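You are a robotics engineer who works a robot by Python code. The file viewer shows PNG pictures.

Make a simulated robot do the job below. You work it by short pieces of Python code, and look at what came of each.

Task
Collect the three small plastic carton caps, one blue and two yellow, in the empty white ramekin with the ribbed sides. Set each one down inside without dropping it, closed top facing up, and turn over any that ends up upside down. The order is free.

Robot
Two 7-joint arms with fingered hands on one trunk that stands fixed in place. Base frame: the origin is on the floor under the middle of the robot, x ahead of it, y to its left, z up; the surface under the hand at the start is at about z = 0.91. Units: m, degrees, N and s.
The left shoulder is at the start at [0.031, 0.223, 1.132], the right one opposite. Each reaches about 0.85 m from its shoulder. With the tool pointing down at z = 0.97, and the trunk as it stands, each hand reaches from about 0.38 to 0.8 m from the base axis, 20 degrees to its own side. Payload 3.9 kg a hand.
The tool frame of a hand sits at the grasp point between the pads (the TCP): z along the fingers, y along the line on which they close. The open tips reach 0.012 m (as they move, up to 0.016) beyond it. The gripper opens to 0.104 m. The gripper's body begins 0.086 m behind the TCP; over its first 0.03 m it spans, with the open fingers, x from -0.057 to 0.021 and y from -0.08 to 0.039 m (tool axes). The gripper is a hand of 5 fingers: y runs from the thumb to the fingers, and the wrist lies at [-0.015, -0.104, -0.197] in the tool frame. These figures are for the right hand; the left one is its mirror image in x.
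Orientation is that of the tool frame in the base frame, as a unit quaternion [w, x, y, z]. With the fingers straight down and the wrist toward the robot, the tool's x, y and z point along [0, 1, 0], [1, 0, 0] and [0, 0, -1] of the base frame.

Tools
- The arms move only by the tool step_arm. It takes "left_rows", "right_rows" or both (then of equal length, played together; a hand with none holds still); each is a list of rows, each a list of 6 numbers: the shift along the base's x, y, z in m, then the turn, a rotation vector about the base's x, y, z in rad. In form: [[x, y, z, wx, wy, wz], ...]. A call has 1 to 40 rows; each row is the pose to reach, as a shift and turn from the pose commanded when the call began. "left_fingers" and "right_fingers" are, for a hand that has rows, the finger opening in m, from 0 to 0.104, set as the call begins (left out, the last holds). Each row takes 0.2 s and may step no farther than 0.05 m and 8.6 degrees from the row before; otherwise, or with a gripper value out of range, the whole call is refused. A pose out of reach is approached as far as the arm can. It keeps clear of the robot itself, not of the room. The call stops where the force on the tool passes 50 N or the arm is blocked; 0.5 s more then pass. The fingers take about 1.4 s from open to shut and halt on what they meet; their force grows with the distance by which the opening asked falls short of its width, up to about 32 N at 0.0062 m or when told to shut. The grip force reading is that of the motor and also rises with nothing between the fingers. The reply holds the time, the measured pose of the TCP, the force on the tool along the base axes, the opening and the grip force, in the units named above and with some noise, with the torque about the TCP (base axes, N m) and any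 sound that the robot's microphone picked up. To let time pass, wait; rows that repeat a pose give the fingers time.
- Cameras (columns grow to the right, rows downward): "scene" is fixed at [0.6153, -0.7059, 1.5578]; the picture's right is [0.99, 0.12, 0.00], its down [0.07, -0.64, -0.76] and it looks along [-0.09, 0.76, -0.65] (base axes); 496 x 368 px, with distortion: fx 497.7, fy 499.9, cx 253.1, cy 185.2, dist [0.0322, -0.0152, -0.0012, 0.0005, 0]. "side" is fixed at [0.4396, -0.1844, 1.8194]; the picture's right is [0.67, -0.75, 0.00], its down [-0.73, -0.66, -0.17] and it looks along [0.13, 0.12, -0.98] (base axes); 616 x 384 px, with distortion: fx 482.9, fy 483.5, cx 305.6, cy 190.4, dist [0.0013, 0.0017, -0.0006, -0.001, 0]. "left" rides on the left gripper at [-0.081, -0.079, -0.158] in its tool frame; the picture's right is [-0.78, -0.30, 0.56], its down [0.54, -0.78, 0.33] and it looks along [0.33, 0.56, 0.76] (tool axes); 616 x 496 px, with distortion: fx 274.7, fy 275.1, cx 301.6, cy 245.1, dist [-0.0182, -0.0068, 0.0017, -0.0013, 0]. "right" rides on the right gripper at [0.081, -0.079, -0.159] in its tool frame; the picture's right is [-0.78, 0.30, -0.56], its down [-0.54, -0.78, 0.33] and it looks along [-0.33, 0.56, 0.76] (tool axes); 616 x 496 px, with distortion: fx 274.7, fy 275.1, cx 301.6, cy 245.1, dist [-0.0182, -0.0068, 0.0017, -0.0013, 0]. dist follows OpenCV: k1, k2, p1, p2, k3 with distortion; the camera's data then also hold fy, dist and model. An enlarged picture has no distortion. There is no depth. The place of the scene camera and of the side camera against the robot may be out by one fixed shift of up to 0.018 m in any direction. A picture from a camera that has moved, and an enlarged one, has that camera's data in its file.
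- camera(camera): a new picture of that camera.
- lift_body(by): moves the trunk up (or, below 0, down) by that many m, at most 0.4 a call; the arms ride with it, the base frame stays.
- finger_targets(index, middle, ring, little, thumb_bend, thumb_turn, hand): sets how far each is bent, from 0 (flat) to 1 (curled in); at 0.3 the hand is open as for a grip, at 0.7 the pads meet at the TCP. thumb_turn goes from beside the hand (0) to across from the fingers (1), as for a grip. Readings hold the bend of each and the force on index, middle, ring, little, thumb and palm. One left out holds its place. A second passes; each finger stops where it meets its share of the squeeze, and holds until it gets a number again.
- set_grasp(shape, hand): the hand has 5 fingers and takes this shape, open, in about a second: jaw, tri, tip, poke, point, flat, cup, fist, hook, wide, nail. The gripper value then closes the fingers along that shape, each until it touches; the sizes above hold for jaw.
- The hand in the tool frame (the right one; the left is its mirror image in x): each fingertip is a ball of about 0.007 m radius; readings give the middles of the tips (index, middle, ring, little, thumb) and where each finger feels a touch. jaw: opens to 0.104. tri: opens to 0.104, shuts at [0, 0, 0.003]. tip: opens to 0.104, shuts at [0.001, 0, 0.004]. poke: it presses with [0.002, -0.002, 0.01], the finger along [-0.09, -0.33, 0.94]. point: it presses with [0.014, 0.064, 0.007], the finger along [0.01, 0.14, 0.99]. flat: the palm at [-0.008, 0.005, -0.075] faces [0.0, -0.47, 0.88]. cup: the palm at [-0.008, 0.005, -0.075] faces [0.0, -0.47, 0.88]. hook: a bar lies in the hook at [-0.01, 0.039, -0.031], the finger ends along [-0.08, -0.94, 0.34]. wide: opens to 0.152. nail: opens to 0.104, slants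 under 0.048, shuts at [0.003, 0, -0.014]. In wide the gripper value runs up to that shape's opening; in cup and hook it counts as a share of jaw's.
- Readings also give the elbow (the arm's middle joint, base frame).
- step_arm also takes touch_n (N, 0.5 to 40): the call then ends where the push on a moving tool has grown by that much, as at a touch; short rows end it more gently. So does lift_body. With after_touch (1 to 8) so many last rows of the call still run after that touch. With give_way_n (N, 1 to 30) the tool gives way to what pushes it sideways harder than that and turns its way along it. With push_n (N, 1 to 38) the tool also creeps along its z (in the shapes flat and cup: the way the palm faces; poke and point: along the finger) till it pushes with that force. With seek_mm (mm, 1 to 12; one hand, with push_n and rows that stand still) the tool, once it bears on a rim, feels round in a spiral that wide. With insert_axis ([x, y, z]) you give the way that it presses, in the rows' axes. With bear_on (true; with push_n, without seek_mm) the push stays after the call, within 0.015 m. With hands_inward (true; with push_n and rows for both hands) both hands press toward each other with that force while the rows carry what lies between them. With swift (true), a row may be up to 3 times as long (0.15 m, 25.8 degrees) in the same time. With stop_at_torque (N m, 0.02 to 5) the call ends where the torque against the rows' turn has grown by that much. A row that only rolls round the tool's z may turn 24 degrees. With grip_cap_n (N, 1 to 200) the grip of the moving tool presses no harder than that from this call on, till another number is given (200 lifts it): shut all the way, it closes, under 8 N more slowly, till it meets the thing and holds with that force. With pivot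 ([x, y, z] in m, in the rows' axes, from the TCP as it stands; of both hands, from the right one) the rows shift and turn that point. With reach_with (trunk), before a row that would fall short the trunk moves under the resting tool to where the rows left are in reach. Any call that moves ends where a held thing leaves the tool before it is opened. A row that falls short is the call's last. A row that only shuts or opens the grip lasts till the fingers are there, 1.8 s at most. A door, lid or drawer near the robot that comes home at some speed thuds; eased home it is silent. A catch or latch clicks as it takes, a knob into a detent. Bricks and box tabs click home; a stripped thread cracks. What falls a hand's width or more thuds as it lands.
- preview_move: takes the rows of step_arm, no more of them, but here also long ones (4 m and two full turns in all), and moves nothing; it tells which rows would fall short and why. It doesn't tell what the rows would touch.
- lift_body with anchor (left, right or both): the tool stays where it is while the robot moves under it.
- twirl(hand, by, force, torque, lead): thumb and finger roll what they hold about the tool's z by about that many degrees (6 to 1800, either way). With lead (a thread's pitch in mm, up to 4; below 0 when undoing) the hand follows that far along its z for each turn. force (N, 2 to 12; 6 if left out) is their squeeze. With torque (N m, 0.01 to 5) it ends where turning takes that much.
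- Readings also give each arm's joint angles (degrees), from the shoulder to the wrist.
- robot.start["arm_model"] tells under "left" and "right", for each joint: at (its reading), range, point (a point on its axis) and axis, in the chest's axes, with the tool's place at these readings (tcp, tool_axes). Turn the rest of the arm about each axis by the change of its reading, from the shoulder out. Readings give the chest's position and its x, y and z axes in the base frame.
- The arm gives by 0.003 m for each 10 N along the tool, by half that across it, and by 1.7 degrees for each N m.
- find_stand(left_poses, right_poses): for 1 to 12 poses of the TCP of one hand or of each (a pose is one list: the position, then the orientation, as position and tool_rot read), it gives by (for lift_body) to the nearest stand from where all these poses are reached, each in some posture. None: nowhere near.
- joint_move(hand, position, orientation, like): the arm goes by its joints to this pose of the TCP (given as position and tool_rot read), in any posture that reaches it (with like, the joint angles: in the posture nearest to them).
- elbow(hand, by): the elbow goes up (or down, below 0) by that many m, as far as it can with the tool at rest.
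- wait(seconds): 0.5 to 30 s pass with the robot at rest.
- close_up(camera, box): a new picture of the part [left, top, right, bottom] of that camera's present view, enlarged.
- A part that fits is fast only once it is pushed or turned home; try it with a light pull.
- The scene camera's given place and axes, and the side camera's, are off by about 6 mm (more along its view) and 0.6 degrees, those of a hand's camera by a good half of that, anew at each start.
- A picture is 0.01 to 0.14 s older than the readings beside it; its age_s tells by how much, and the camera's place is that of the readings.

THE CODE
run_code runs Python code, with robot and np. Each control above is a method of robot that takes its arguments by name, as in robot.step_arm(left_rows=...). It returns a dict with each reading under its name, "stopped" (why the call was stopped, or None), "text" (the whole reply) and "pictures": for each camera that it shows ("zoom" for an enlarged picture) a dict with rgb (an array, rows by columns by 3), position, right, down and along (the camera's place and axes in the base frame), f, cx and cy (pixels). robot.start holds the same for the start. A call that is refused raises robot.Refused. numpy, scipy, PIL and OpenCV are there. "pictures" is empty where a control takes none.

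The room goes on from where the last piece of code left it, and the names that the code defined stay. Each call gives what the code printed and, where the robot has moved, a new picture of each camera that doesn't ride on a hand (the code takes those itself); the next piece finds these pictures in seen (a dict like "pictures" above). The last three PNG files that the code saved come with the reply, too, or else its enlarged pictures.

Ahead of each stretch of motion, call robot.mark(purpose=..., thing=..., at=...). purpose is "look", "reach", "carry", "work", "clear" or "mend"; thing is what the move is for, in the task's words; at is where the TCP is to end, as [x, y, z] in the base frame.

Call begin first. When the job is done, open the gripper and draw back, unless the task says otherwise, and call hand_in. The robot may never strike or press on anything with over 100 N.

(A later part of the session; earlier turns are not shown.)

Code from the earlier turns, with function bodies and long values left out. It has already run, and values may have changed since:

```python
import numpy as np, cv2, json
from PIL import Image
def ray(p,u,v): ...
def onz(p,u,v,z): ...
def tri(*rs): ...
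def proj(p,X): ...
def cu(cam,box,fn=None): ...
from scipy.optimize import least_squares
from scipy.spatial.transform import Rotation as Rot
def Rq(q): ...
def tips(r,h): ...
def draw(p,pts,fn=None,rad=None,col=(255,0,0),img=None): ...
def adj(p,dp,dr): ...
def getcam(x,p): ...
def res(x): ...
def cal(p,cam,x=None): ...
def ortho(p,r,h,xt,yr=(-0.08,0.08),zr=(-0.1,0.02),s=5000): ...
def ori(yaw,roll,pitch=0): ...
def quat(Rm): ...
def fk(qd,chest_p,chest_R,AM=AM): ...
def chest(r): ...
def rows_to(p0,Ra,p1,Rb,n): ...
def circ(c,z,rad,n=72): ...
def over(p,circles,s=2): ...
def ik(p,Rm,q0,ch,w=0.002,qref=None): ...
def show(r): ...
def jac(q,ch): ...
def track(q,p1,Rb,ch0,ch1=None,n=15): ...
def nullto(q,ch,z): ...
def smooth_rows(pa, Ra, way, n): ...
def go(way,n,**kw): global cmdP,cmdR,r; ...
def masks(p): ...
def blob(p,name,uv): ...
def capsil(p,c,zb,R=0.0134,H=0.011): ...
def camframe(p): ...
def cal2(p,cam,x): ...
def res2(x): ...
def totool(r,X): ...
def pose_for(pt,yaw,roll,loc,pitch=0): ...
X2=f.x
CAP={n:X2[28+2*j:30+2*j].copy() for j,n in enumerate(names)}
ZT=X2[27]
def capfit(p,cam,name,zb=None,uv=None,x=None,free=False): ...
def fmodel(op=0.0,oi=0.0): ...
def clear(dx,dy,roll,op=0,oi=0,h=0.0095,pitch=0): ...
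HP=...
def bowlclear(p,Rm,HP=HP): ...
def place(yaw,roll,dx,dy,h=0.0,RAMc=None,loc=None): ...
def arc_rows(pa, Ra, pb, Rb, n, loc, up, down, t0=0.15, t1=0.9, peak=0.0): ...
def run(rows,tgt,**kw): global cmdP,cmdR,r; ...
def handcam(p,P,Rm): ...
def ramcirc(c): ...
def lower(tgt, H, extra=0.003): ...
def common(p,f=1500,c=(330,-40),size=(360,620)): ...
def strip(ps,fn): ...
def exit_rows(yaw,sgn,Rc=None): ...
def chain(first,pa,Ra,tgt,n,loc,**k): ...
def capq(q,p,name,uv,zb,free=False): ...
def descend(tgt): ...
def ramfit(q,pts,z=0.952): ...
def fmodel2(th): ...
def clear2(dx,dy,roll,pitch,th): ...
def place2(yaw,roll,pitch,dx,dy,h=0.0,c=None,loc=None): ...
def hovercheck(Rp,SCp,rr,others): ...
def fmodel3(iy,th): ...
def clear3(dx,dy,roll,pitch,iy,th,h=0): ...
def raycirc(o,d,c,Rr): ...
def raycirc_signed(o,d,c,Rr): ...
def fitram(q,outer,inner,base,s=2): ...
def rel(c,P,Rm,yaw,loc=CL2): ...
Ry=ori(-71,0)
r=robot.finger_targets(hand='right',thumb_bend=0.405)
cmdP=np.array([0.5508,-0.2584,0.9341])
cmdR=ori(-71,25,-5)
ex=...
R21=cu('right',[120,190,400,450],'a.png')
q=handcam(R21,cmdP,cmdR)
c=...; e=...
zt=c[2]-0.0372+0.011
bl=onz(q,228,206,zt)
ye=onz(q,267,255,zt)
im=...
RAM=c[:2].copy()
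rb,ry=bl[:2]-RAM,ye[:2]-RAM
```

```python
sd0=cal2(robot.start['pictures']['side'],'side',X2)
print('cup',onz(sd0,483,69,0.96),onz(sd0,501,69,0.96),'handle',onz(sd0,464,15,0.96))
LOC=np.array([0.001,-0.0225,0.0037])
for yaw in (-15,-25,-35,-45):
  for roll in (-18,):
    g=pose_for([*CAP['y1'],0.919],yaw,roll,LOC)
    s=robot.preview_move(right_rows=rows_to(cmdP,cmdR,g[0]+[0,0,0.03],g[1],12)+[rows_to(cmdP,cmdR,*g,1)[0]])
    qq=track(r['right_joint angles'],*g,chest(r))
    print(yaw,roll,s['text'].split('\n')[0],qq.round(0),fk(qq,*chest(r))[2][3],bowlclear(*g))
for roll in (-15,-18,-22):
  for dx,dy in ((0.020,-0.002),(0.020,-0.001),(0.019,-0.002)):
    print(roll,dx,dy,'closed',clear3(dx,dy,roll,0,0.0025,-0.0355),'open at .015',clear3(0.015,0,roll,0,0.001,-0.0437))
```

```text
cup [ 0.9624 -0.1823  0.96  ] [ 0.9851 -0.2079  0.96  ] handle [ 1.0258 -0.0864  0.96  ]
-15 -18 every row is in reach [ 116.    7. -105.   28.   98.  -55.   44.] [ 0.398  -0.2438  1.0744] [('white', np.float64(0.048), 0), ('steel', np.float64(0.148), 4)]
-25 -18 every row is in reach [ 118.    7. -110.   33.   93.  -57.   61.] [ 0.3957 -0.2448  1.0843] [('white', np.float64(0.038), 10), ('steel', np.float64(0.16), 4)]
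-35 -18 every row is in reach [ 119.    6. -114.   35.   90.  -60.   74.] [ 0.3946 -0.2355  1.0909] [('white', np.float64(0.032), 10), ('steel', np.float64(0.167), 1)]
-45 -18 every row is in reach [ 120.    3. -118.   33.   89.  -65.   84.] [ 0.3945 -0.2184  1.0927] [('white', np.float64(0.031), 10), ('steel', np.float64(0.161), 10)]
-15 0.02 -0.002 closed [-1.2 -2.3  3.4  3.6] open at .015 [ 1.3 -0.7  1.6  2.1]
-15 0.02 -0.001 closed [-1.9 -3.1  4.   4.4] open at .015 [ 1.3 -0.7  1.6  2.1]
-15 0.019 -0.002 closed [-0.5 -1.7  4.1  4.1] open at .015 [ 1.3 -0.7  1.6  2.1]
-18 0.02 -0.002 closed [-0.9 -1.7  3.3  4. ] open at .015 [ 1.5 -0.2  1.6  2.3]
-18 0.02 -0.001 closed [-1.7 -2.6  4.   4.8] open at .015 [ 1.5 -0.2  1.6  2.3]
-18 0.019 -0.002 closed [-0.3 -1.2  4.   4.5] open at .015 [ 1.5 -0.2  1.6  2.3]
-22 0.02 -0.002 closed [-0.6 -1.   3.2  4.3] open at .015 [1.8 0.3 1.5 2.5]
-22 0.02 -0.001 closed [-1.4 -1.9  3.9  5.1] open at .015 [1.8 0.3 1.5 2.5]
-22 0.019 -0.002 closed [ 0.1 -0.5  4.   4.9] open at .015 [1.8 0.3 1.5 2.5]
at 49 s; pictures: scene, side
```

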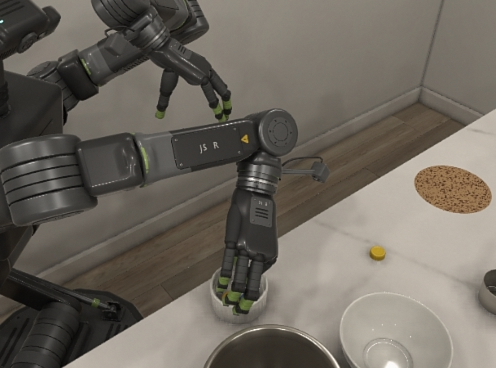

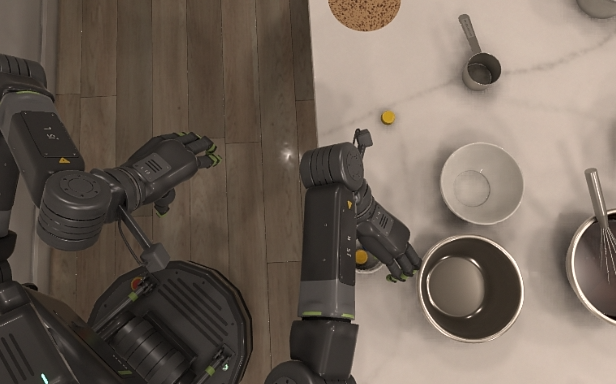

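```python
g=pose_for([*CAP['y1'],0.919+0.03],-22,-22,LOC)
rows,W=arc_rows(cmdP,cmdR,*g,12,LOC,up=0.3,down=0.5,t0=0.0,t1=0.95,peak=1.005);print(W[[0,1,2,5,8,11]])
cl=[min(b[1] for b in bowlclear(cmdP+x[:3],Rot.from_rotvec(x[3:]).as_matrix()@cmdR)) for x in rows];print(np.array(cl))
mx=np.degrees(np.linalg.norm(np.diff(np.array(rows)[:,3:],axis=0),axis=1)).max();print(mx)
s=robot.preview_move(right_rows=rows);print(s['text'])
if min(cl)>0.012 and mx<8.5 and s['text'].startswith('every'):
    robot.mark(purpose='reach',thing='far yellow carton cap',at=(g[0]-[0,0,0.03]).tolist())
    r=run(rows,g)
    r=robot.finger_targets(hand='right',thumb_bend=0.36,middle=0.08,ring=0.03,little=0.03);show(r);r22=r
    print(tips(r22,'right'))
    R22=cu('right',[190,230,370,410]);SC22=cu('scene',[330,180,460,290]);SC22b=cu('scene',[200,250,280,326],'c.png')
    q=handcam(R22,cmdP,cmdR);TT=cmdP+np.array(r22['right_fingertips'])@cmdR.T
    Image.fromarray(draw(q,np.vstack([TT[[0,4]],TT[[0,4]]-[0,0,0.03]]),rad=0.007,img=over(q,[circ(CAP['y1'],ZT,0.0133),circ(CAP['y1'],ZT+0.011,0.0113)],1))).save('a.png')
    Image.fromarray(draw(cal2(SC22,'scene',X2),np.vstack([TT,TT[[0,4]]-[0,0,0.03]]),rad=0.007)).save('b.png')
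```

```text
[[ 0.5634 -0.228   0.9802]
 [ 0.5808 -0.2183  0.9922]
 [ 0.6017 -0.2067  1.0027]
 [ 0.6761 -0.1654  1.005 ]
 [ 0.7478 -0.1256  0.977 ]
 [ 0.7861 -0.1043  0.949 ]]
[0.009 0.018 0.032 0.043 0.035 0.027 0.022 0.023 0.03  0.033 0.036 0.039]
7.496256072842065
every row is in reach
right fingertips at the last pose, as now bent (base frame): [[0.809, -0.111, 0.95], [0.85, -0.142, 0.948], [0.835, -0.155, 0.947], [0.821, -0.166, 0.953], [0.762, -0.096, 0.95]]
at 49 s; pictures: scene, side
```

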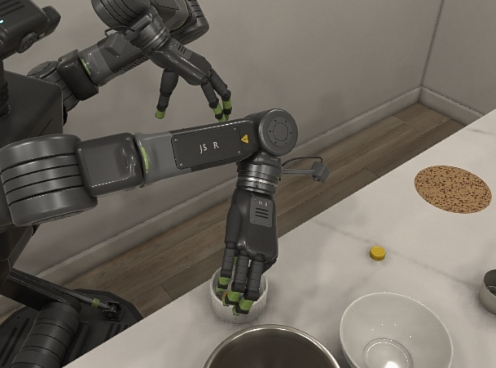

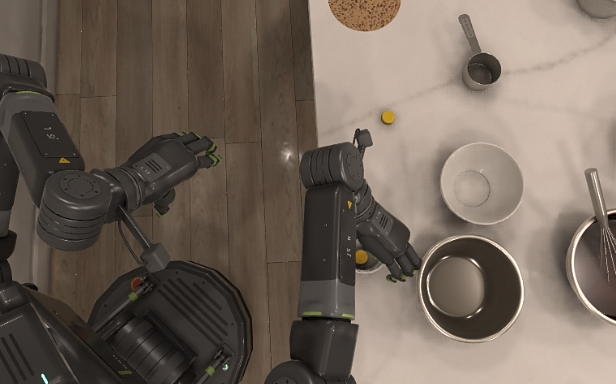

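```python
robot.mark(purpose='reach',thing='far yellow carton cap',at=(g[0]-[0,0,0.03]).tolist())
r=run(rows,g)
r=robot.finger_targets(hand='right',thumb_bend=0.36,middle=0.08,ring=0.03,little=0.03);show(r);r22=r
print(tips(r22,'right'))
R22=cu('right',[190,230,370,410]);SC22=cu('scene',[330,180,460,290]);SC22b=cu('scene',[200,250,280,326],'c.png')
q=handcam(R22,cmdP,cmdR);TT=cmdP+np.array(r22['right_fingertips'])@cmdR.T
Image.fromarray(draw(q,np.vstack([TT[[0,4]],TT[[0,4]]-[0,0,0.03]]),rad=0.007,img=over(q,[circ(CAP['y1'],ZT,0.0133),circ(CAP['y1'],ZT+0.011,0.0113)],1))).save('a.png')
Image.fromarray(draw(cal2(SC22,'scene',X2),np.vstack([TT,TT[[0,4]]-[0,0,0.03]]),rad=0.007)).save('b.png')
```

```text
t 51.9 stopped None
   position [0.8067, -0.1134, 0.953]
   tool_rot [-0.108, 0.815, 0.548, 0.159]
   ft_force [0.4, 0.0, 0.5]
   ft_torque [0.02, 0.01, -0.01]
   finger_gap 0.0342
   grip_force 0.0
   bend [0.7, 0.36, 0.44, 0.53, 0.41, 1.0]
   finger forces [0.0, 0.1, 0.0, 0.0, 0.1, 0.1]
   fingertips [[0.0021, 0.002, 0.004], [-0.011, 0.0518, 0.0009], [-0.0273, 0.0432, -0.0039], [-0.04, 0.0347, -0.017], [-0.0005, -0.0471, 0.003]]
   joint angles [122.4, 9.7, -108.8, 35.0, 97.5, -56.5, 57.2]
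   elbow [0.3911, -0.258, 1.091]
   chest [0.0441, 0.0003, 1.006] [0.9694, 0.0, -0.2456] [-0.134, 0.257] left [0.4348, 0.0439, 1.0743]
   off [0.0006 0.0015 0.0009] [ 0.1743  0.0389 -0.1471]
t 53.2 stopped None
   position [0.8067, -0.1135, 0.9532]
   tool_rot [-0.108, 0.815, 0.548, 0.159]
   ft_force [0.6, 0.1, -0.1]
   ft_torque [-0.01, 0.0, -0.01]
   finger_gap 0.0392
   grip_force 0.2
   bend [0.7, 0.27, 0.35, 0.46, 0.37, 1.0]
   finger forces [0.0, 0.0, 0.0, 0.0, 0.0, 0.0]
   fingertips [[0.0021, 0.002, 0.004], [-0.0112, 0.0659, -0.0011], [-0.0289, 0.0542, -0.0039], [-0.0424, 0.0422, -0.0172], [-0.0015, -0.0515, 0.0022]]
   joint angles [122.4, 9.7, -108.8, 35.1, 97.5, -56.5, 57.2]
   elbow [0.3918, -0.2608, 1.0935]
   chest [0.0441, 0.0004, 1.006] [0.9694, 0.0, -0.2455] [-0.129, 0.263] left [0.4347, 0.0439, 1.0743]
[[ 0.8098 -0.1111  0.9503]
 [ 0.8637 -0.1483  0.9499]
 [ 0.8462 -0.1601  0.9458]
 [ 0.8285 -0.1718  0.9531]
 [ 0.7588 -0.0946  0.9507]]
at 53 s; pictures: scene, side, c.png, a.png, b.png
```

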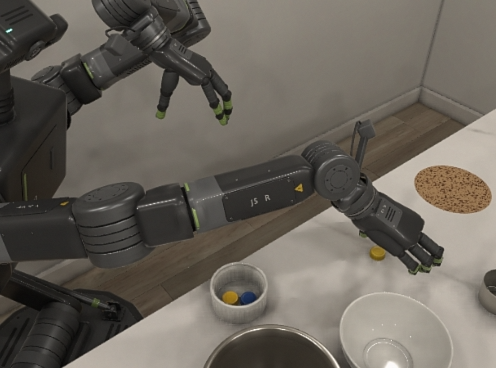

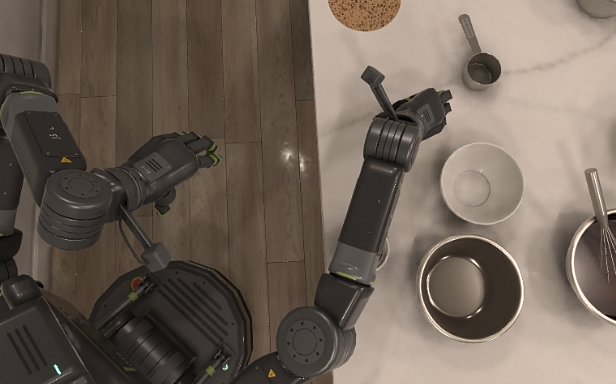

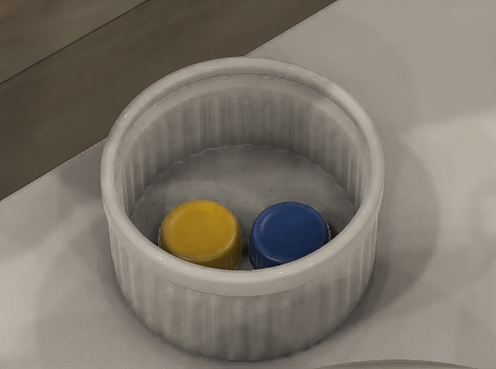

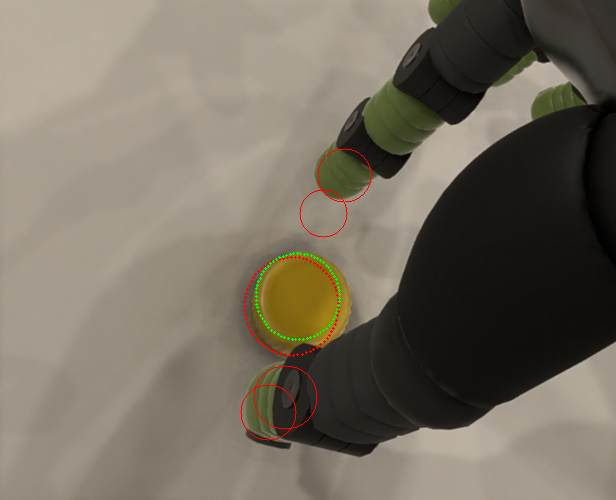

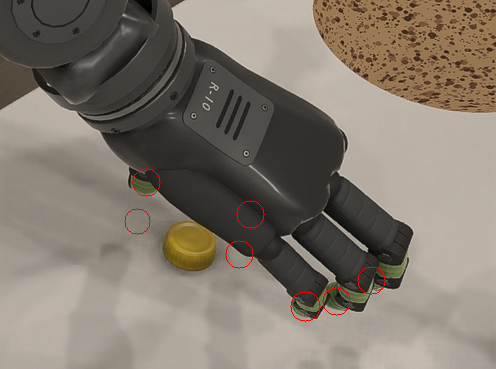

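```python
uv=proj(q,[*CAP['y1'],ZT+0.005])[0]
c1=capq(q,R22,'y1',uv,ZT-0.0005);print(CAP['y1'],c1,capq(q,R22,'y1',uv,ZT,True))
LOC=np.array([0.0012,-0.0225,0.0037])
g=pose_for([*c1,0.919+0.007],-22,-19,LOC)
r23=go([g],9,touch_n=2,grip_cap_n=5);print(tips(r23,'right'))
R23=cu('right',[200,240,360,400]);SC23=cu('scene',[340,215,460,300],'b.png');L23=cu('left',[320,20,440,130],'c.png')
q=handcam(R23,cmdP,cmdR);TT=cmdP+np.array(r23['right_fingertips'])@cmdR.T
Image.fromarray(draw(q,np.vstack([TT[[0,4]]]),rad=0.007,img=over(q,[circ(c1,ZT,0.0133),circ(c1,ZT+0.011,0.0113)],1))).save('a.png')
uv=proj(q,[*c1,ZT+0.005])[0];print(capq(q,R23,'y1',uv,ZT-0.0005),capq(q,R23,'y1',uv,ZT,True))
```

```text
[ 0.7861 -0.1043] [ 0.7859 -0.1062] [ 0.7867 -0.1068  0.905 ]
t 55.5 stopped None
   position [0.8053, -0.1167, 0.9303]
   tool_rot [-0.093, 0.818, 0.551, 0.137]
   ft_force [-0.2, 0.2, 0.9]
   ft_torque [0.0, 0.04, 0.03]
   finger_gap 0.0393
   grip_force 0.0
   bend [0.7, 0.18, 0.16, 0.21, 0.38, 0.99]
   finger forces [0.0, 0.0, 0.0, 0.0, 0.1, 0.0]
   fingertips [[0.0021, 0.002, 0.004], [-0.0109, 0.0796, -0.0033], [-0.0303, 0.0792, -0.0118], [-0.0492, 0.0638, -0.026], [-0.0015, -0.0515, 0.0022]]
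   joint angles [120.9, 9.3, -109.7, 35.5, 95.5, -56.4, 57.4]
   elbow [0.3951, -0.2572, 1.0865]
   chest [0.0441, 0.0003, 1.006] [0.9694, 0.0, -0.2456] [-0.129, 0.263] left [0.4347, 0.0439, 1.0743]
   off [-0.0006  0.0001  0.0012] [ 0.0816  0.0395 -0.0608]
[[ 0.8084 -0.1144  0.9272]
 [ 0.8748 -0.1571  0.9298]
 [ 0.8665 -0.1766  0.9315]
 [ 0.8438 -0.1916  0.9387]
 [ 0.7573 -0.098   0.9278]]
[ 0.7853 -0.1054] [ 0.7852 -0.1053  0.9093]
at 55 s; pictures: scene, side, b.png, c.png, a.png
```

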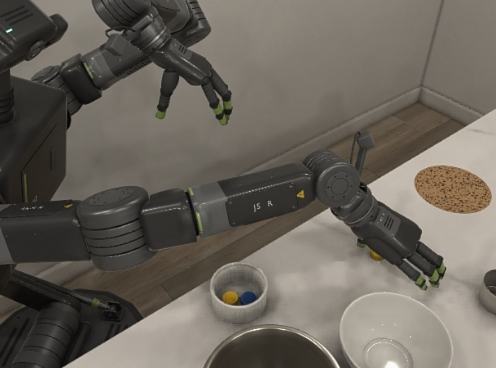

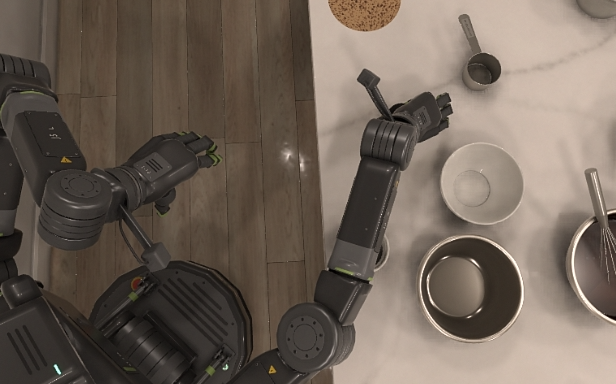

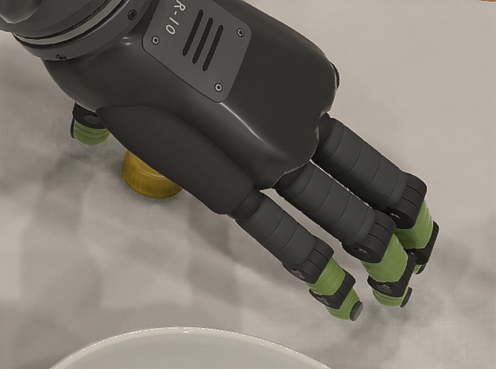

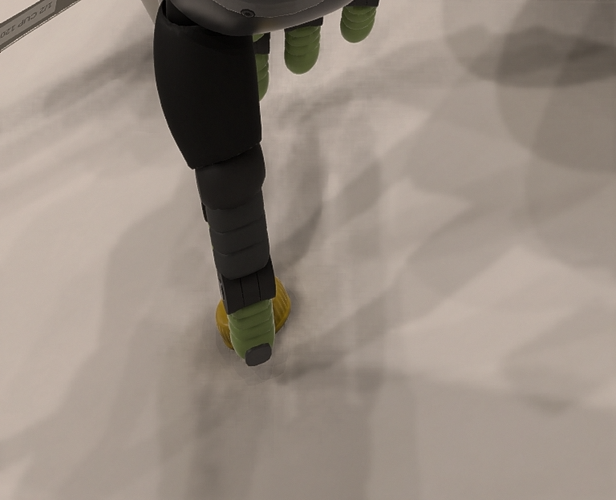

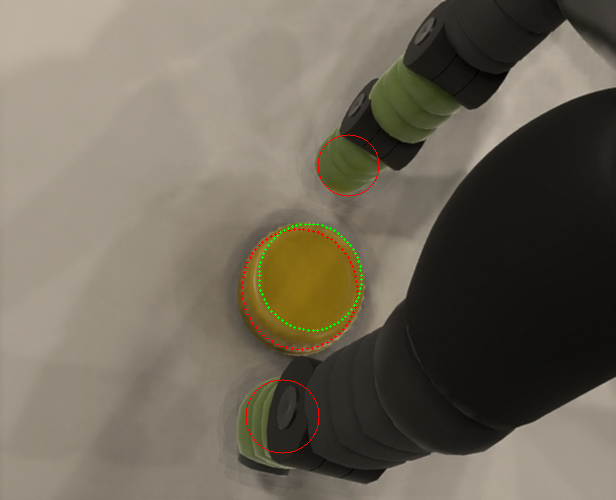

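```python
g=pose_for([0.7853,-0.1056,0.9183],-22,-19,LOC)
d=g[0]-cmdP
rows=[[float(d[0]),float(d[1]),float(d[2]+h),0.,0.,0.] for h in (0.0045,0.0025,0.001,0.0)]
r24=run(rows,g,touch_n=2,grip_cap_n=5);print(tips(r24,'right'))
if abs(r24['right_position'][2]-g[0][2])<0.003:
    r=robot.finger_targets(hand='right',thumb_bend=0.51);show(r)
r25=r;print(tips(r25,'right'))
R25=cu('right',[200,240,360,400],'a.png');SC25=cu('scene',[345,220,415,285],'b.png');L25=cu('left',[345,55,405,115],'c.png')
```

```text
t 56.8 stopped None
   position [0.8068, -0.1157, 0.9218]
   tool_rot [-0.093, 0.816, 0.553, 0.139]
   ft_force [0.0, 0.9, -0.4]
   ft_torque [0.01, -0.03, 0.0]
   finger_gap 0.0388
   grip_force 0.2
   bend [0.7, 0.18, 0.13, 0.02, 0.35, 0.99]
   finger forces [0.1, 0.1, 0.1, 0.1, 0.0, 0.0]
   fingertips [[0.0021, 0.002, 0.004], [-0.0109, 0.0796, -0.0033], [-0.031, 0.0833, -0.0139], [-0.053, 0.0752, -0.0348], [-0.0015, -0.0515, 0.0022]]
   joint angles [120.4, 9.7, -109.9, 37.0, 94.7, -55.6, 58.7]
   elbow [0.3942, -0.2604, 1.0794]
   chest [0.044, 0.0003, 1.006] [0.9694, 0.0, -0.2455] [-0.129, 0.263] left [0.4346, 0.0439, 1.0744]
   off [0.0015 0.0005 0.0004] [ 0.1978 -0.2004  0.2319]
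[[ 0.8099 -0.1134  0.9187]
 [ 0.8765 -0.1558  0.9215]
 [ 0.8716 -0.178   0.9249]
 [ 0.8538 -0.2007  0.9373]
 [ 0.7587 -0.0972  0.9191]]
t 57.7 stopped None
   position [0.8069, -0.1161, 0.9221]
   tool_rot [-0.093, 0.818, 0.551, 0.139]
   ft_force [-0.5, 0.5, 1.4]
   ft_torque [0.0, -0.03, -0.02]
   finger_gap 0.034
   grip_force 0.1
   bend [0.7, 0.18, 0.12, 0.02, 0.37, 0.98]
   finger forces [0.0, 0.0, 0.0, 0.1, 0.1, 0.0]
   fingertips [[0.0021, 0.002, 0.004], [-0.0109, 0.0796, -0.0033], [-0.031, 0.0833, -0.0139], [-0.053, 0.0752, -0.0348], [-0.0013, -0.0472, 0.0038]]
   joint angles [120.4, 9.7, -109.9, 36.8, 94.8, -55.7, 58.7]
   elbow [0.3942, -0.2604, 1.0794]
   chest [0.044, 0.0004, 1.006] [0.9694, 0.0, -0.2455] [-0.129, 0.263] left [0.4347, 0.0439, 1.0743]
[[ 0.81   -0.1138  0.919 ]
 [ 0.8764 -0.1566  0.9217]
 [ 0.8714 -0.1788  0.9251]
 [ 0.8534 -0.2014  0.9376]
 [ 0.7632 -0.0983  0.918 ]]
at 58 s; pictures: scene, side, a.png, b.png, c.png
```

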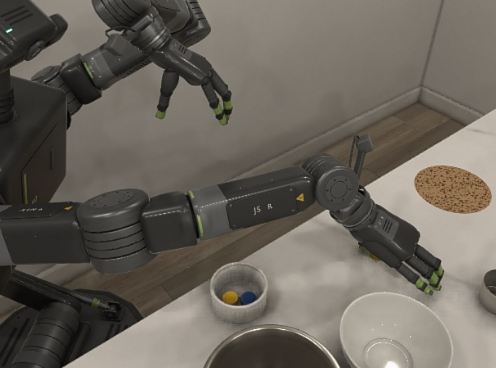

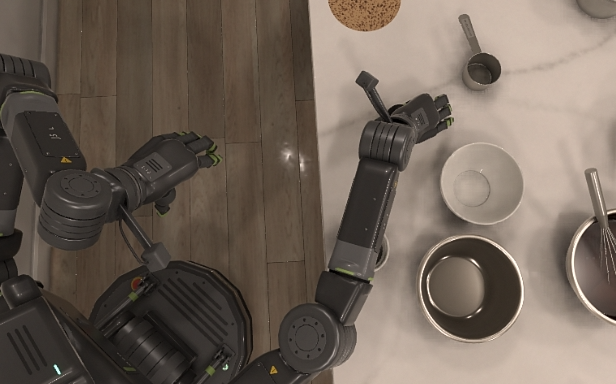

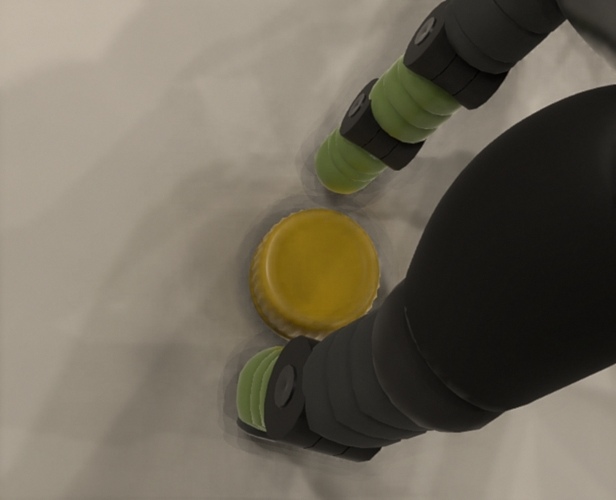

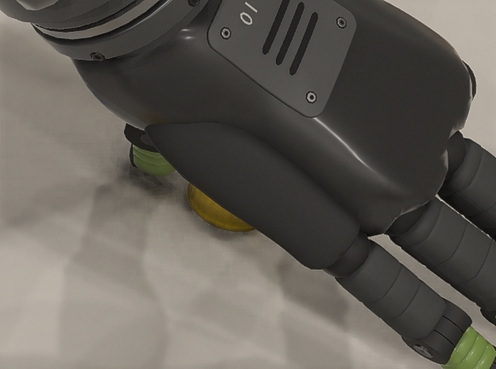

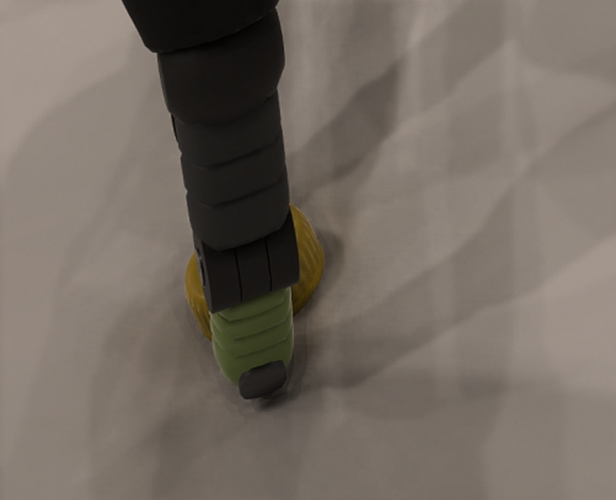

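```python
r=robot.wait(seconds=1.2);show(r);print(r.get('right_mean force'));print(tips(r,'right'))
R26=cu('right',[200,240,360,400],'a.png');L26=cu('left',[345,55,405,115],'c.png')
```

```text
t 58.9 stopped None
   position [0.8069, -0.1159, 0.922]
   tool_rot [-0.093, 0.818, 0.551, 0.139]
   ft_force [0.5, 0.1, 0.0]
   ft_torque [-0.04, 0.0, 0.02]
   finger_gap 0.0343
   grip_force 0.1
   bend [0.7, 0.18, 0.12, 0.02, 0.38, 0.98]
   finger forces [0.2, 0.0, 0.0, 0.1, 0.2, 0.0]
   fingertips [[0.0021, 0.002, 0.004], [-0.0109, 0.0796, -0.0033], [-0.031, 0.0833, -0.0139], [-0.053, 0.0752, -0.0348], [-0.0004, -0.0469, 0.0037]]
   joint angles [120.4, 9.7, -109.9, 36.9, 94.8, -55.7, 58.7]
   elbow [0.3942, -0.2604, 1.0794]
   chest [0.0441, 0.0004, 1.006] [0.9694, 0.0, -0.2455] [-0.129, 0.263] left [0.4347, 0.0439, 1.0743]
[0.01, 0.07, 0.35]
[[ 0.81   -0.1136  0.9189]
 [ 0.8764 -0.1564  0.9216]
 [ 0.8714 -0.1786  0.925 ]
 [ 0.8534 -0.2012  0.9375]
 [ 0.7638 -0.0975  0.9183]]
at 59 s; pictures: scene, side, a.png, c.png
```

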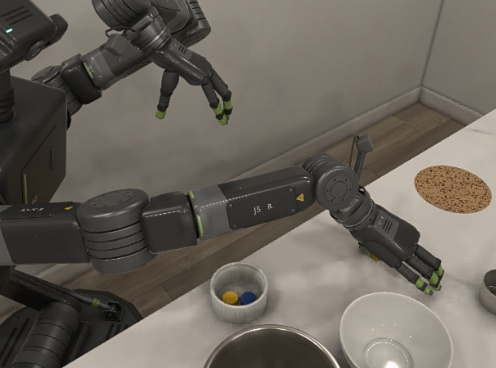

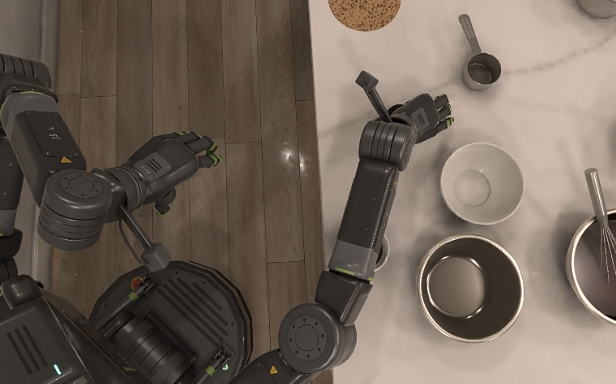

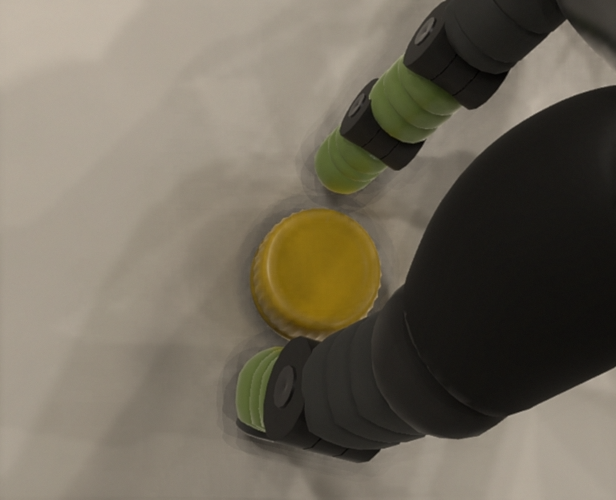

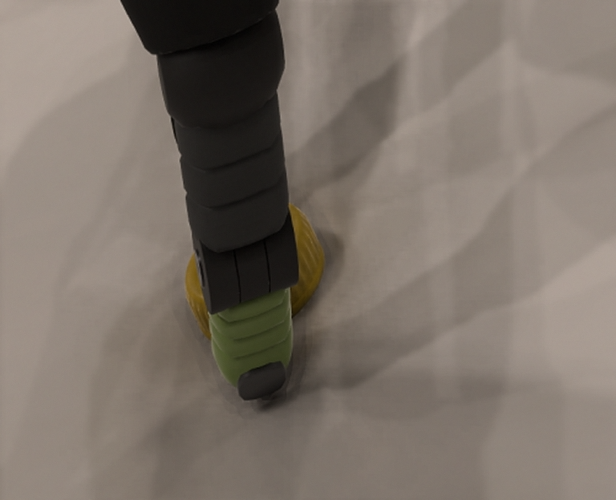

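```python
robot.mark(purpose='mend',thing='far yellow carton cap',at=cmdP.tolist())
idx=np.array([0.0021,0.002,0.004]);Rn=ori(-22,-19,1.2);Ry=ori(-22,0)
Pn=cmdP+cmdR@idx-Rn@idx+[0,0,0.0005]-Ry[:,1]*0.0015
r=go([(Pn,Rn)],1,grip_cap_n=5)
r=robot.finger_targets(hand='right',thumb_bend=0.51);show(r);r27=r;print(tips(r,'right'))
R27=cu('right',[200,240,360,400],'a.png');SC27=cu('scene',[345,220,415,285],'b.png');L27=cu('left',[345,55,405,115],'c.png')
```

```text
t 59.6 stopped None
   position [0.8035, -0.1147, 0.9218]
   tool_rot [-0.102, 0.818, 0.55, 0.133]
   ft_force [1.3, -0.3, -0.6]
   ft_torque [0.01, 0.0, 0.03]
   finger_gap 0.0343
   grip_force 0.1
   bend [0.7, 0.18, 0.12, 0.02, 0.38, 0.98]
   finger forces [0.0, 0.0, 0.0, 0.0, 0.1, 0.1]
   fingertips [[0.0021, 0.002, 0.004], [-0.0109, 0.0796, -0.0033], [-0.031, 0.0833, -0.0139], [-0.053, 0.0752, -0.0348], [-0.0004, -0.0469, 0.0037]]
   joint angles [120.1, 9.1, -109.1, 35.1, 95.8, -57.0, 57.1]
   elbow [0.3932, -0.2549, 1.0826]
   chest [0.0441, 0.0004, 1.006] [0.9694, 0.0, -0.2456] [-0.129, 0.263] left [0.4347, 0.0439, 1.0743]
   off [-0.0005  0.001  -0.0001] [ 0.2386 -0.1189  0.0262]
t 60.8 stopped None
   position [0.8034, -0.1144, 0.9221]
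   tool_rot [-0.102, 0.818, 0.55, 0.133]
   ft_force [0.1, 0.3, 0.2]
   ft_torque [0.02, 0.01, 0.03]
   finger_gap 0.0238
   grip_force 2.5
   bend [0.68, 0.18, 0.12, 0.02, 0.58, 0.98]
   finger forces [2.3, 0.0, 0.1, 0.0, 2.5, 0.0]
   fingertips [[0.0021, 0.0041, 0.0049], [-0.0109, 0.0796, -0.0033], [-0.031, 0.0833, -0.0139], [-0.053, 0.0752, -0.0348], [0.0023, -0.0347, 0.004]]
   joint angles [120.1, 9.1, -109.1, 35.1, 95.8, -57.0, 57.1]
   elbow [0.3932, -0.2549, 1.0826]
   chest [0.044, 0.0004, 1.0061] [0.9694, 0.0, -0.2454] [-0.129, 0.263] left [0.4346, 0.0439, 1.0744]
   right_touch [[0.0013, -0.0009, 0.004], None, None, None, [0.0025, -0.0275, 0.0045]]
[[ 0.8085 -0.1126  0.9181]
 [ 0.8729 -0.1547  0.92  ]
 [ 0.868  -0.177   0.9233]
 [ 0.8504 -0.1997  0.9359]
 [ 0.7725 -0.0982  0.9198]]
at 61 s; pictures: scene, side, a.png, b.png, c.png
```

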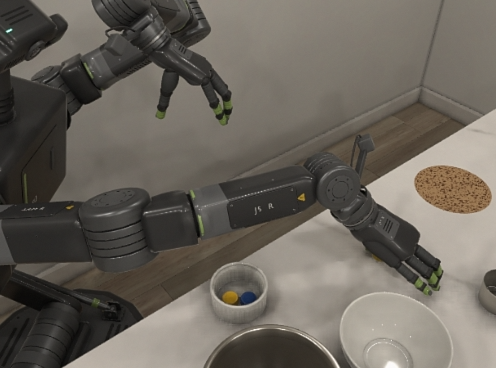

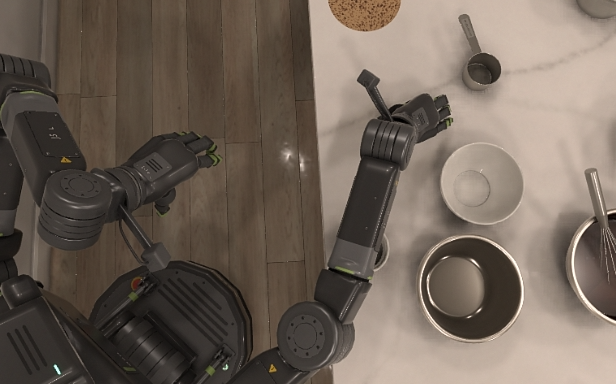

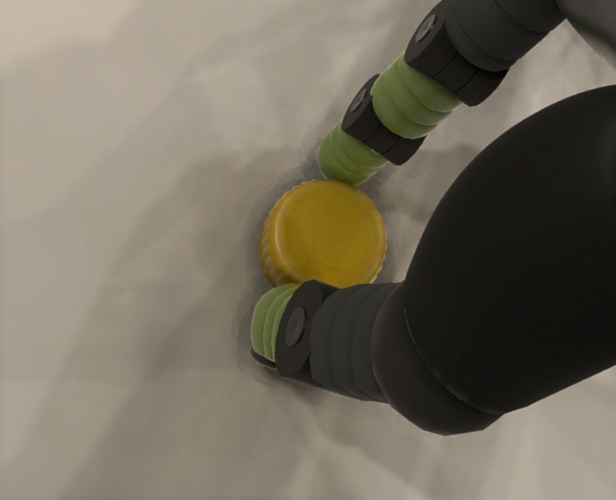

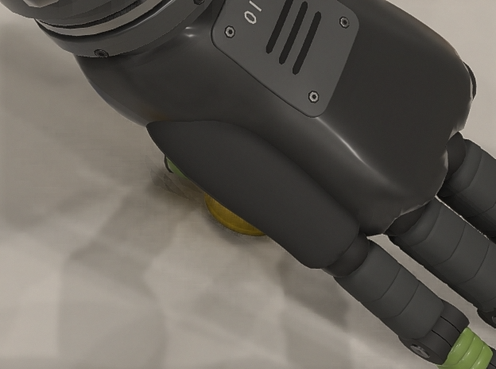

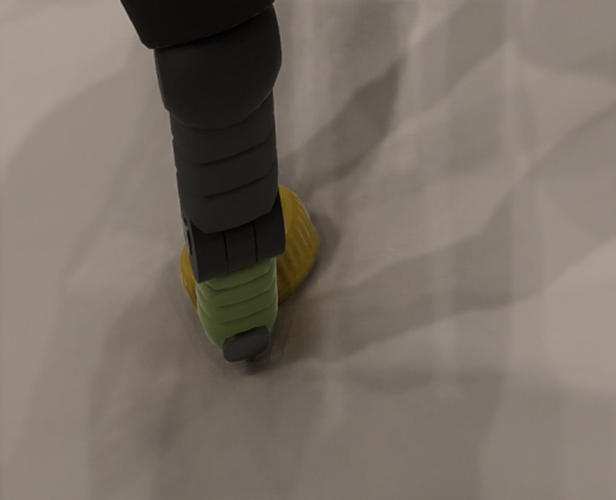

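```python
qs_=cal2(SC22b,'scene',X2)
c,e=fitram(qs_,[(100.5,180),(384.5,180),(243,57),(135,100),(355,103)],[(243,269),(160,247),(330,243)],[(245,362),(150,329),(340,326)],s=1);print(c,e)
zt=c[2]-0.0262
ye=onz(qs_,200,228,zt);bl=onz(qs_,289,229,zt);print(ye[:2]-c[:2],bl[:2]-c[:2])
RAM=c[:2].copy();YE=ye[:2];BL=bl[:2]
CL3=np.array([0.002,-0.0153,0.0045])
HP2=HP[:6]+[((-0.011,0.08,-0.003),0.009),((-0.011,0.07,-0.045),0.01),((-0.031,0.085,-0.015),0.009),((-0.031,0.066,-0.05),0.01),((-0.053,0.078,-0.035),0.009),((-0.05,0.048,-0.055),0.009)]
gp=place2(5,-20,0,0.020,0.0,h=-0.001,loc=CL3);g=place2(5,-20,0,0.020,0.0,h=0.045,loc=CL3)
print(bowlclear(*gp,HP=HP2))
rows,W=arc_rows(cmdP,cmdR,*g,14,CL3,0.5,0.7,t0=0.16,t1=0.97,peak=0.995);print(W[[0,1,2,6,10,12,13]])
cl=[min(b[1] for b in bowlclear(cmdP+x[:3],Rot.from_rotvec(x[3:]).as_matrix()@cmdR,HP=HP2)) for x in rows];print(np.array(cl))
s=robot.preview_move(right_rows=rows+[[*(np.array(rows[-1][:3])-[0,0,0.048]).tolist(),*rows[-1][3:]]]);print(s['text'])
qq=track(r['right_joint angles'],*gp,chest(r));print(qq.round(0),fk(qq,*chest(r))[2])
```

```text
[ 0.5576 -0.2351  0.9557] [ 0.1 -0.1  0.4 -0.2 -0.4 -0.4  0.1  0.4  0.1 -0.2  0.1]
[-0.0136 -0.0047] [ 0.015  -0.0018]
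[('white', np.float64(0.05), 10), ('steel', np.float64(0.024), 0)]
[[ 0.791  -0.1068  0.9229]
 [ 0.791  -0.1068  0.9338]
 [ 0.7816 -0.1111  0.9487]
 [ 0.6969 -0.1502  0.995 ]
 [ 0.5981 -0.1957  0.9905]
 [ 0.5627 -0.212   0.9757]
 [ 0.5558 -0.2152  0.9725]]
[0.043 0.043 0.039 0.032 0.027 0.028 0.03  0.029 0.029 0.033 0.036 0.041
 0.043 0.039]
every row is in reach
right fingertips at the last pose, as now bent (base frame): [[0.574, -0.213, 0.926], [0.652, -0.221, 0.929], [0.657, -0.243, 0.932], [0.651, -0.271, 0.944], [0.537, -0.216, 0.926]]
[ 135.   60. -110.  105.   96.  -54.   47.] [[ 0.0824 -0.1517  0.9972]
 [ 0.0824 -0.2212  0.9973]
 [ 0.124  -0.3065  1.0226]
 [ 0.2387 -0.4963  1.0845]
 [ 0.3228 -0.4458  1.0966]
 [ 0.4744 -0.3077  1.1103]
 [ 0.5061 -0.2897  1.069 ]]
at 61 s; pictures: scene, side
```

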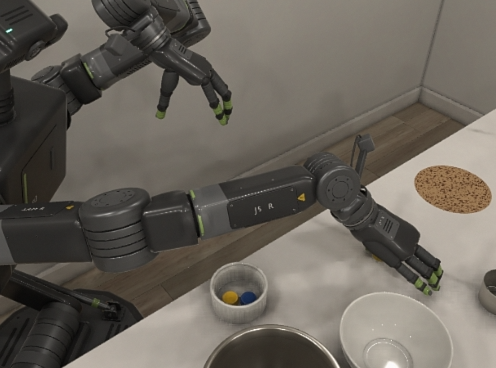

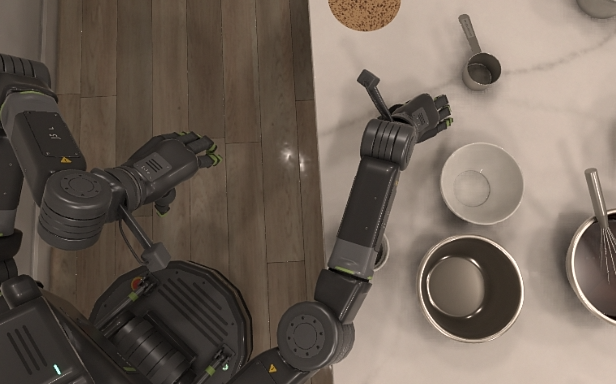

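```python
RAM=np.array([0.557,-0.2335])
gp=place2(5,-20,0,0.020,0.0,h=-0.001,loc=CL3);g=place2(5,-20,0,0.020,0.0,h=0.045,loc=CL3)
rows,W=arc_rows(cmdP,cmdR,*g,14,CL3,0.5,0.7,t0=0.16,t1=0.97,peak=0.995)
robot.mark(purpose='carry',thing='far yellow carton cap',at=gp[0].tolist())
r28=run(rows,g)
R28=cu('right',[205,250,385,410]);L28=cu('left',[480,0,616,150],'c.png');SC28=cu('scene',[185,220,315,335],'b.png')
q=handcam(R28,cmdP,cmdR)
im=over(q,[circ(RAM,0.9542,0.0422),circ(RAM,0.917,0.0378)],2);im=(255*(im/255.)**0.8).astype(np.uint8);Image.fromarray(im).save('a.png')
```

```text
t 64.7 stopped None
   position [0.5699, -0.2137, 0.9786]
   tool_rot [-0.129, 0.665, 0.726, 0.118]
   ft_force [0.0, -1.1, -0.3]
   ft_torque [0.0, -0.02, 0.03]
   finger_gap 0.0242
   grip_force 0.8
   bend [0.68, 0.18, 0.12, 0.02, 0.56, 0.97]
   finger forces [1.5, 0.0, 0.1, 0.1, 1.4, 0.1]
   fingertips [[0.0021, 0.0041, 0.0049], [-0.0109, 0.0796, -0.0033], [-0.031, 0.0833, -0.0139], [-0.053, 0.0752, -0.0348], [0.0025, -0.0349, 0.0042]]
   joint angles [138.3, 57.9, -105.7, 101.2, 100.1, -59.7, 46.2]
   elbow [0.2404, -0.4876, 1.0994]
   chest [0.0416, -0.001, 1.0065] [0.9698, 0.0003, -0.2438] [-0.129, 0.263] left [0.4349, 0.0437, 1.0752]
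   right_touch [[0.0017, -0.0017, 0.0035], None, None, None, [0.0018, -0.0291, 0.0041]]
   off [-0.0009  0.0019  0.0026] [0.137  0.0255 0.0244]
at 65 s; pictures: scene, side, c.png, b.png, a.png
```

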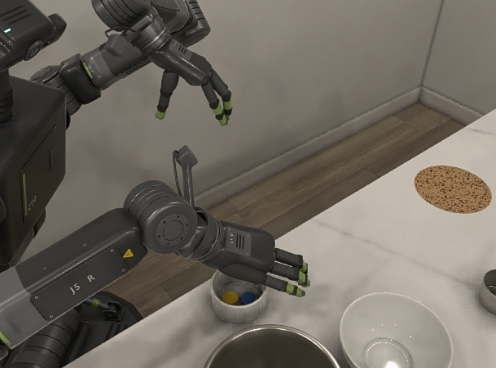

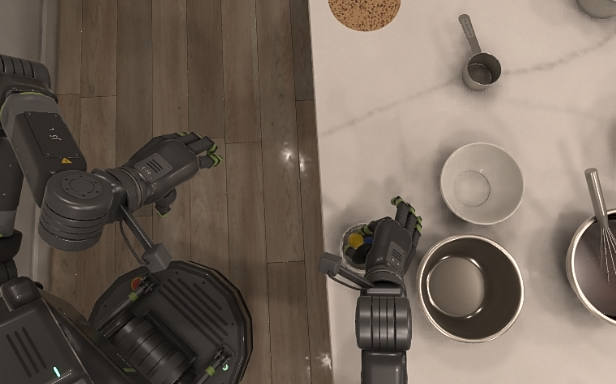

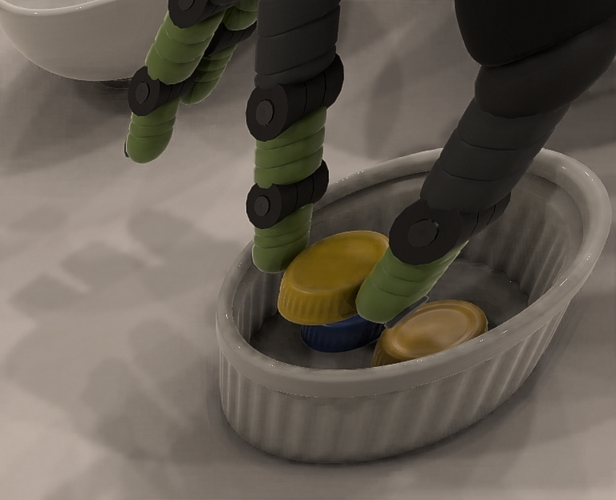

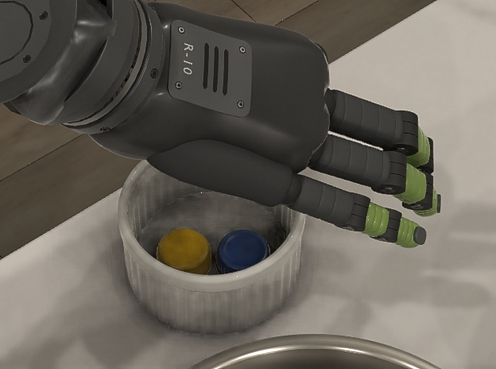

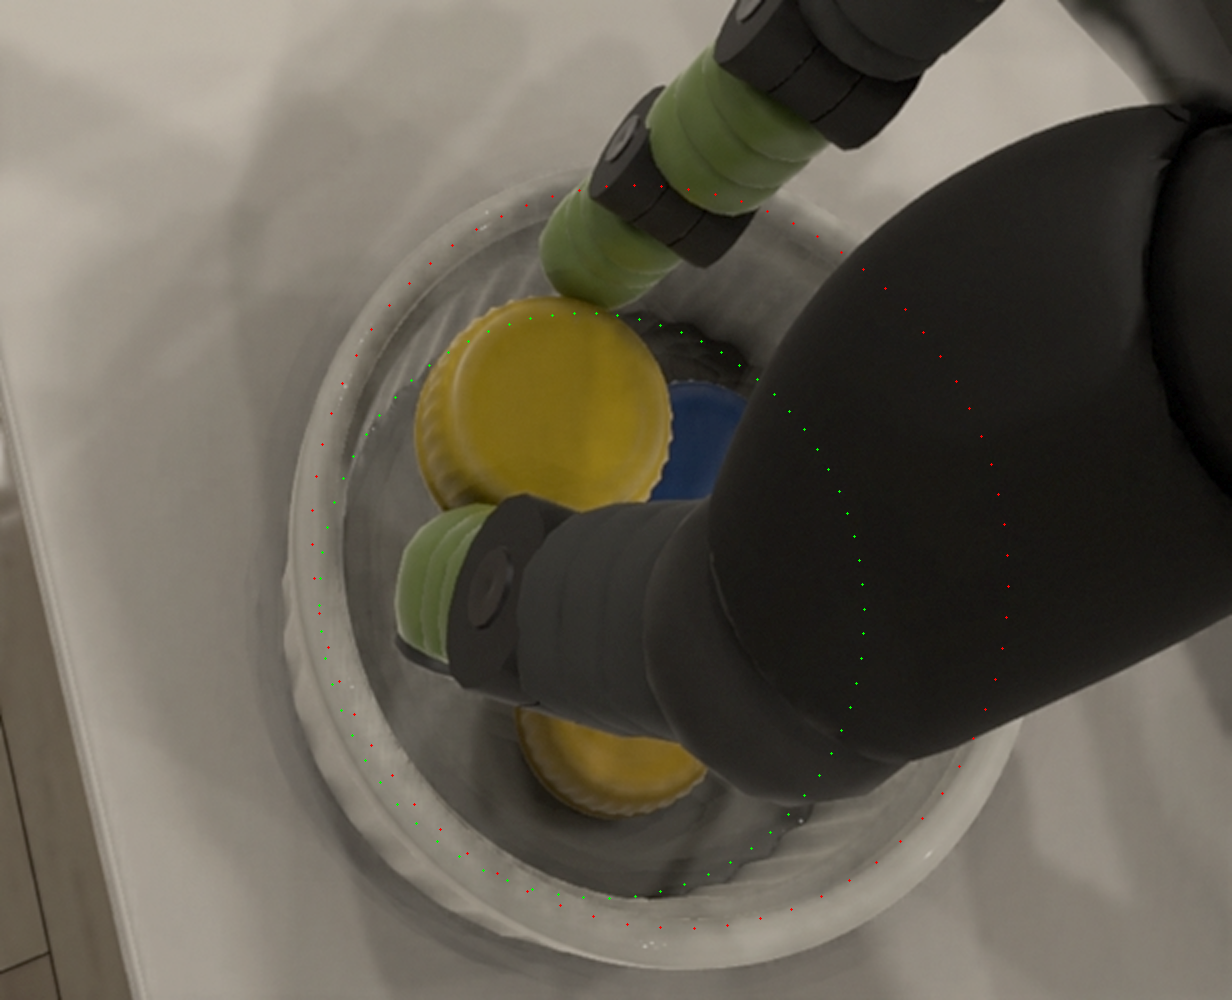

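```python
c,e=fitram(q,[(287,540),(370,297),(480,201),(560,174),(810,208),(1020,720),(900,898),(690,968)],[(343,540),(400,746),(520,862),(650,898)],[]);print(c,e)
zb=c[2]-0.0372
def circfit(q,pts,z,Rr,c0,s=2):
    P=np.array([onz(q,(u+.5)/s-.5,(v+.5)/s-.5,z) for u,v in pts])[:,:2]
    f=least_squares(lambda x:np.linalg.norm(P-x,axis=1)-Rr,c0,x_scale=0.001);return f.x,(f.fun*1000).round(1)
ye,e1=circfit(q,[(515,715),(545,786),(610,818),(670,803),(706,772)],zb+0.001,0.0134,YE);print('ye',ye,e1,ye-c[:2])
bl,e2=circfit(q,[(670,382),(700,381),(725,388),(745,399)],zb+0.0095,0.013,BL);print('bl',bl,e2,bl-c[:2])
held=cmdP+cmdR@CL3
hc,e3=circfit(q,[(555,296),(630,322),(671,400),(660,480)],held[2]-0.001,0.0132,held[:2]);print('held',held,hc,e3)
sq=cal2(SC28,'scene',X2);print(onz(sq,183,246,0.928)-onz(sq,243,246,0.928))
for X in (ye,bl): print((ori(5,0).T@np.r_[X-c[:2],0])[:2])
print(rel(c,cmdP,cmdR,5,CL3))
```

```text
[ 0.5562 -0.234   0.9561] [ 0.  -0.   0.3 -0.  -0.3  0.1  0.3 -0.1 -0.4  0.3  0.3 -0.6]
ye [ 0.543  -0.2413] [ 0.3  0.1 -0.2 -0.2  0.5] [-0.0132 -0.0073]
bl [ 0.5722 -0.2383] [ 0. -0. -0.  0.] [ 0.016  -0.0044]
held [ 0.5553 -0.2136  0.9725] [ 0.5558 -0.2144] [-0.1  0.3 -0.2  0.1]
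[-0.0292 -0.0034  0.    ]
[-0.0061 -0.0138]
[-0.0057  0.0156]
[20.4118  0.8323 16.4499]
at 65 s; pictures: none, as the robot has not moved
```

```python
RAM=c[:2].copy();YE,BL=ye,bl;ZF=c[2]-0.0372
for pitch in (0,-2):
  for dx,dyc in ((0.0195,0.0),(0.0185,0.001),(0.0175,0.002),(0.016,0.002),(0.016,0.003),(0.015,0.003),(0.014,0.003)):
    dy=dyc-0.0052
    print(pitch,dx,dyc,'closed',clear3(dx,dy,-20,pitch,0.0035,-0.035),'open',clear3(dx,dy,-20,pitch,0.0015,-0.043),'caps',[round(1000*(np.hypot(dx-a_,dyc-b_)-0.0266),1) for a_,b_ in ((-0.0061,-0.0138),(-0.0057,0.0156))])
```

```text
0 0.0195 0.0 closed [1.2 1.  1.7 2. ] open [ 2.5  2.1 -4.7 -3.7] caps [np.float64(2.5), np.float64(3.0)]
0 0.0185 0.001 closed [1.3 0.7 3.1 3.3] open [ 2.6  1.8 -3.3 -2.3] caps [np.float64(2.1), np.float64(1.7)]
0 0.0175 0.002 closed [1.1 0.3 4.5 4.6] open [ 2.4  1.5 -1.9 -1. ] caps [np.float64(1.8), np.float64(0.3)]
0 0.016 0.002 closed [2.  1.  5.5 5.1] open [ 3.4  2.2 -1.1 -0.4] caps [np.float64(0.6), np.float64(-1.0)]
0 0.016 0.003 closed [1.1 0.1 6.3 6.1] open [ 2.5  1.3 -0.3  0.5] caps [np.float64(1.2), np.float64(-1.5)]
0 0.015 0.003 closed [1.6 0.5 6.9 6.4] open [3.1 1.7 0.2 0.9] caps [np.float64(0.4), np.float64(-2.4)]
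0 0.014 0.003 closed [2.2 0.9 7.5 6.6] open [3.6 2.1 0.7 1.2] caps [np.float64(-0.4), np.float64(-3.2)]
-2 0.0195 0.0 closed [1.2 1.6 1.8 1.4] open [ 2.6  2.8 -4.6 -3.9] caps [np.float64(2.5), np.float64(3.0)]
-2 0.0185 0.001 closed [1.3 1.4 3.2 2.7] open [ 2.7  2.6 -3.2 -2.6] caps [np.float64(2.1), np.float64(1.7)]
-2 0.0175 0.002 closed [1.2 1.1 4.6 4. ] open [ 2.7  2.3 -1.8 -1.2] caps [np.float64(1.8), np.float64(0.3)]
-2 0.016 0.002 closed [2.2 1.8 5.5 4.5] open [ 3.6  3.  -1.1 -0.7] caps [np.float64(0.6), np.float64(-1.0)]
-2 0.016 0.003 closed [1.4 0.9 6.3 5.4] open [ 2.8  2.2 -0.2  0.3] caps [np.float64(1.2), np.float64(-1.5)]
-2 0.015 0.003 closed [1.9 1.4 6.9 5.7] open [3.3 2.6 0.3 0.5] caps [np.float64(0.4), np.float64(-2.4)]
-2 0.014 0.003 closed [2.4 1.8 7.3 5.9] open [3.9 3.  0.7 0.8] caps [np.float64(-0.4), np.float64(-3.2)]
at 65 s; pictures: none, as the robot has not moved
```

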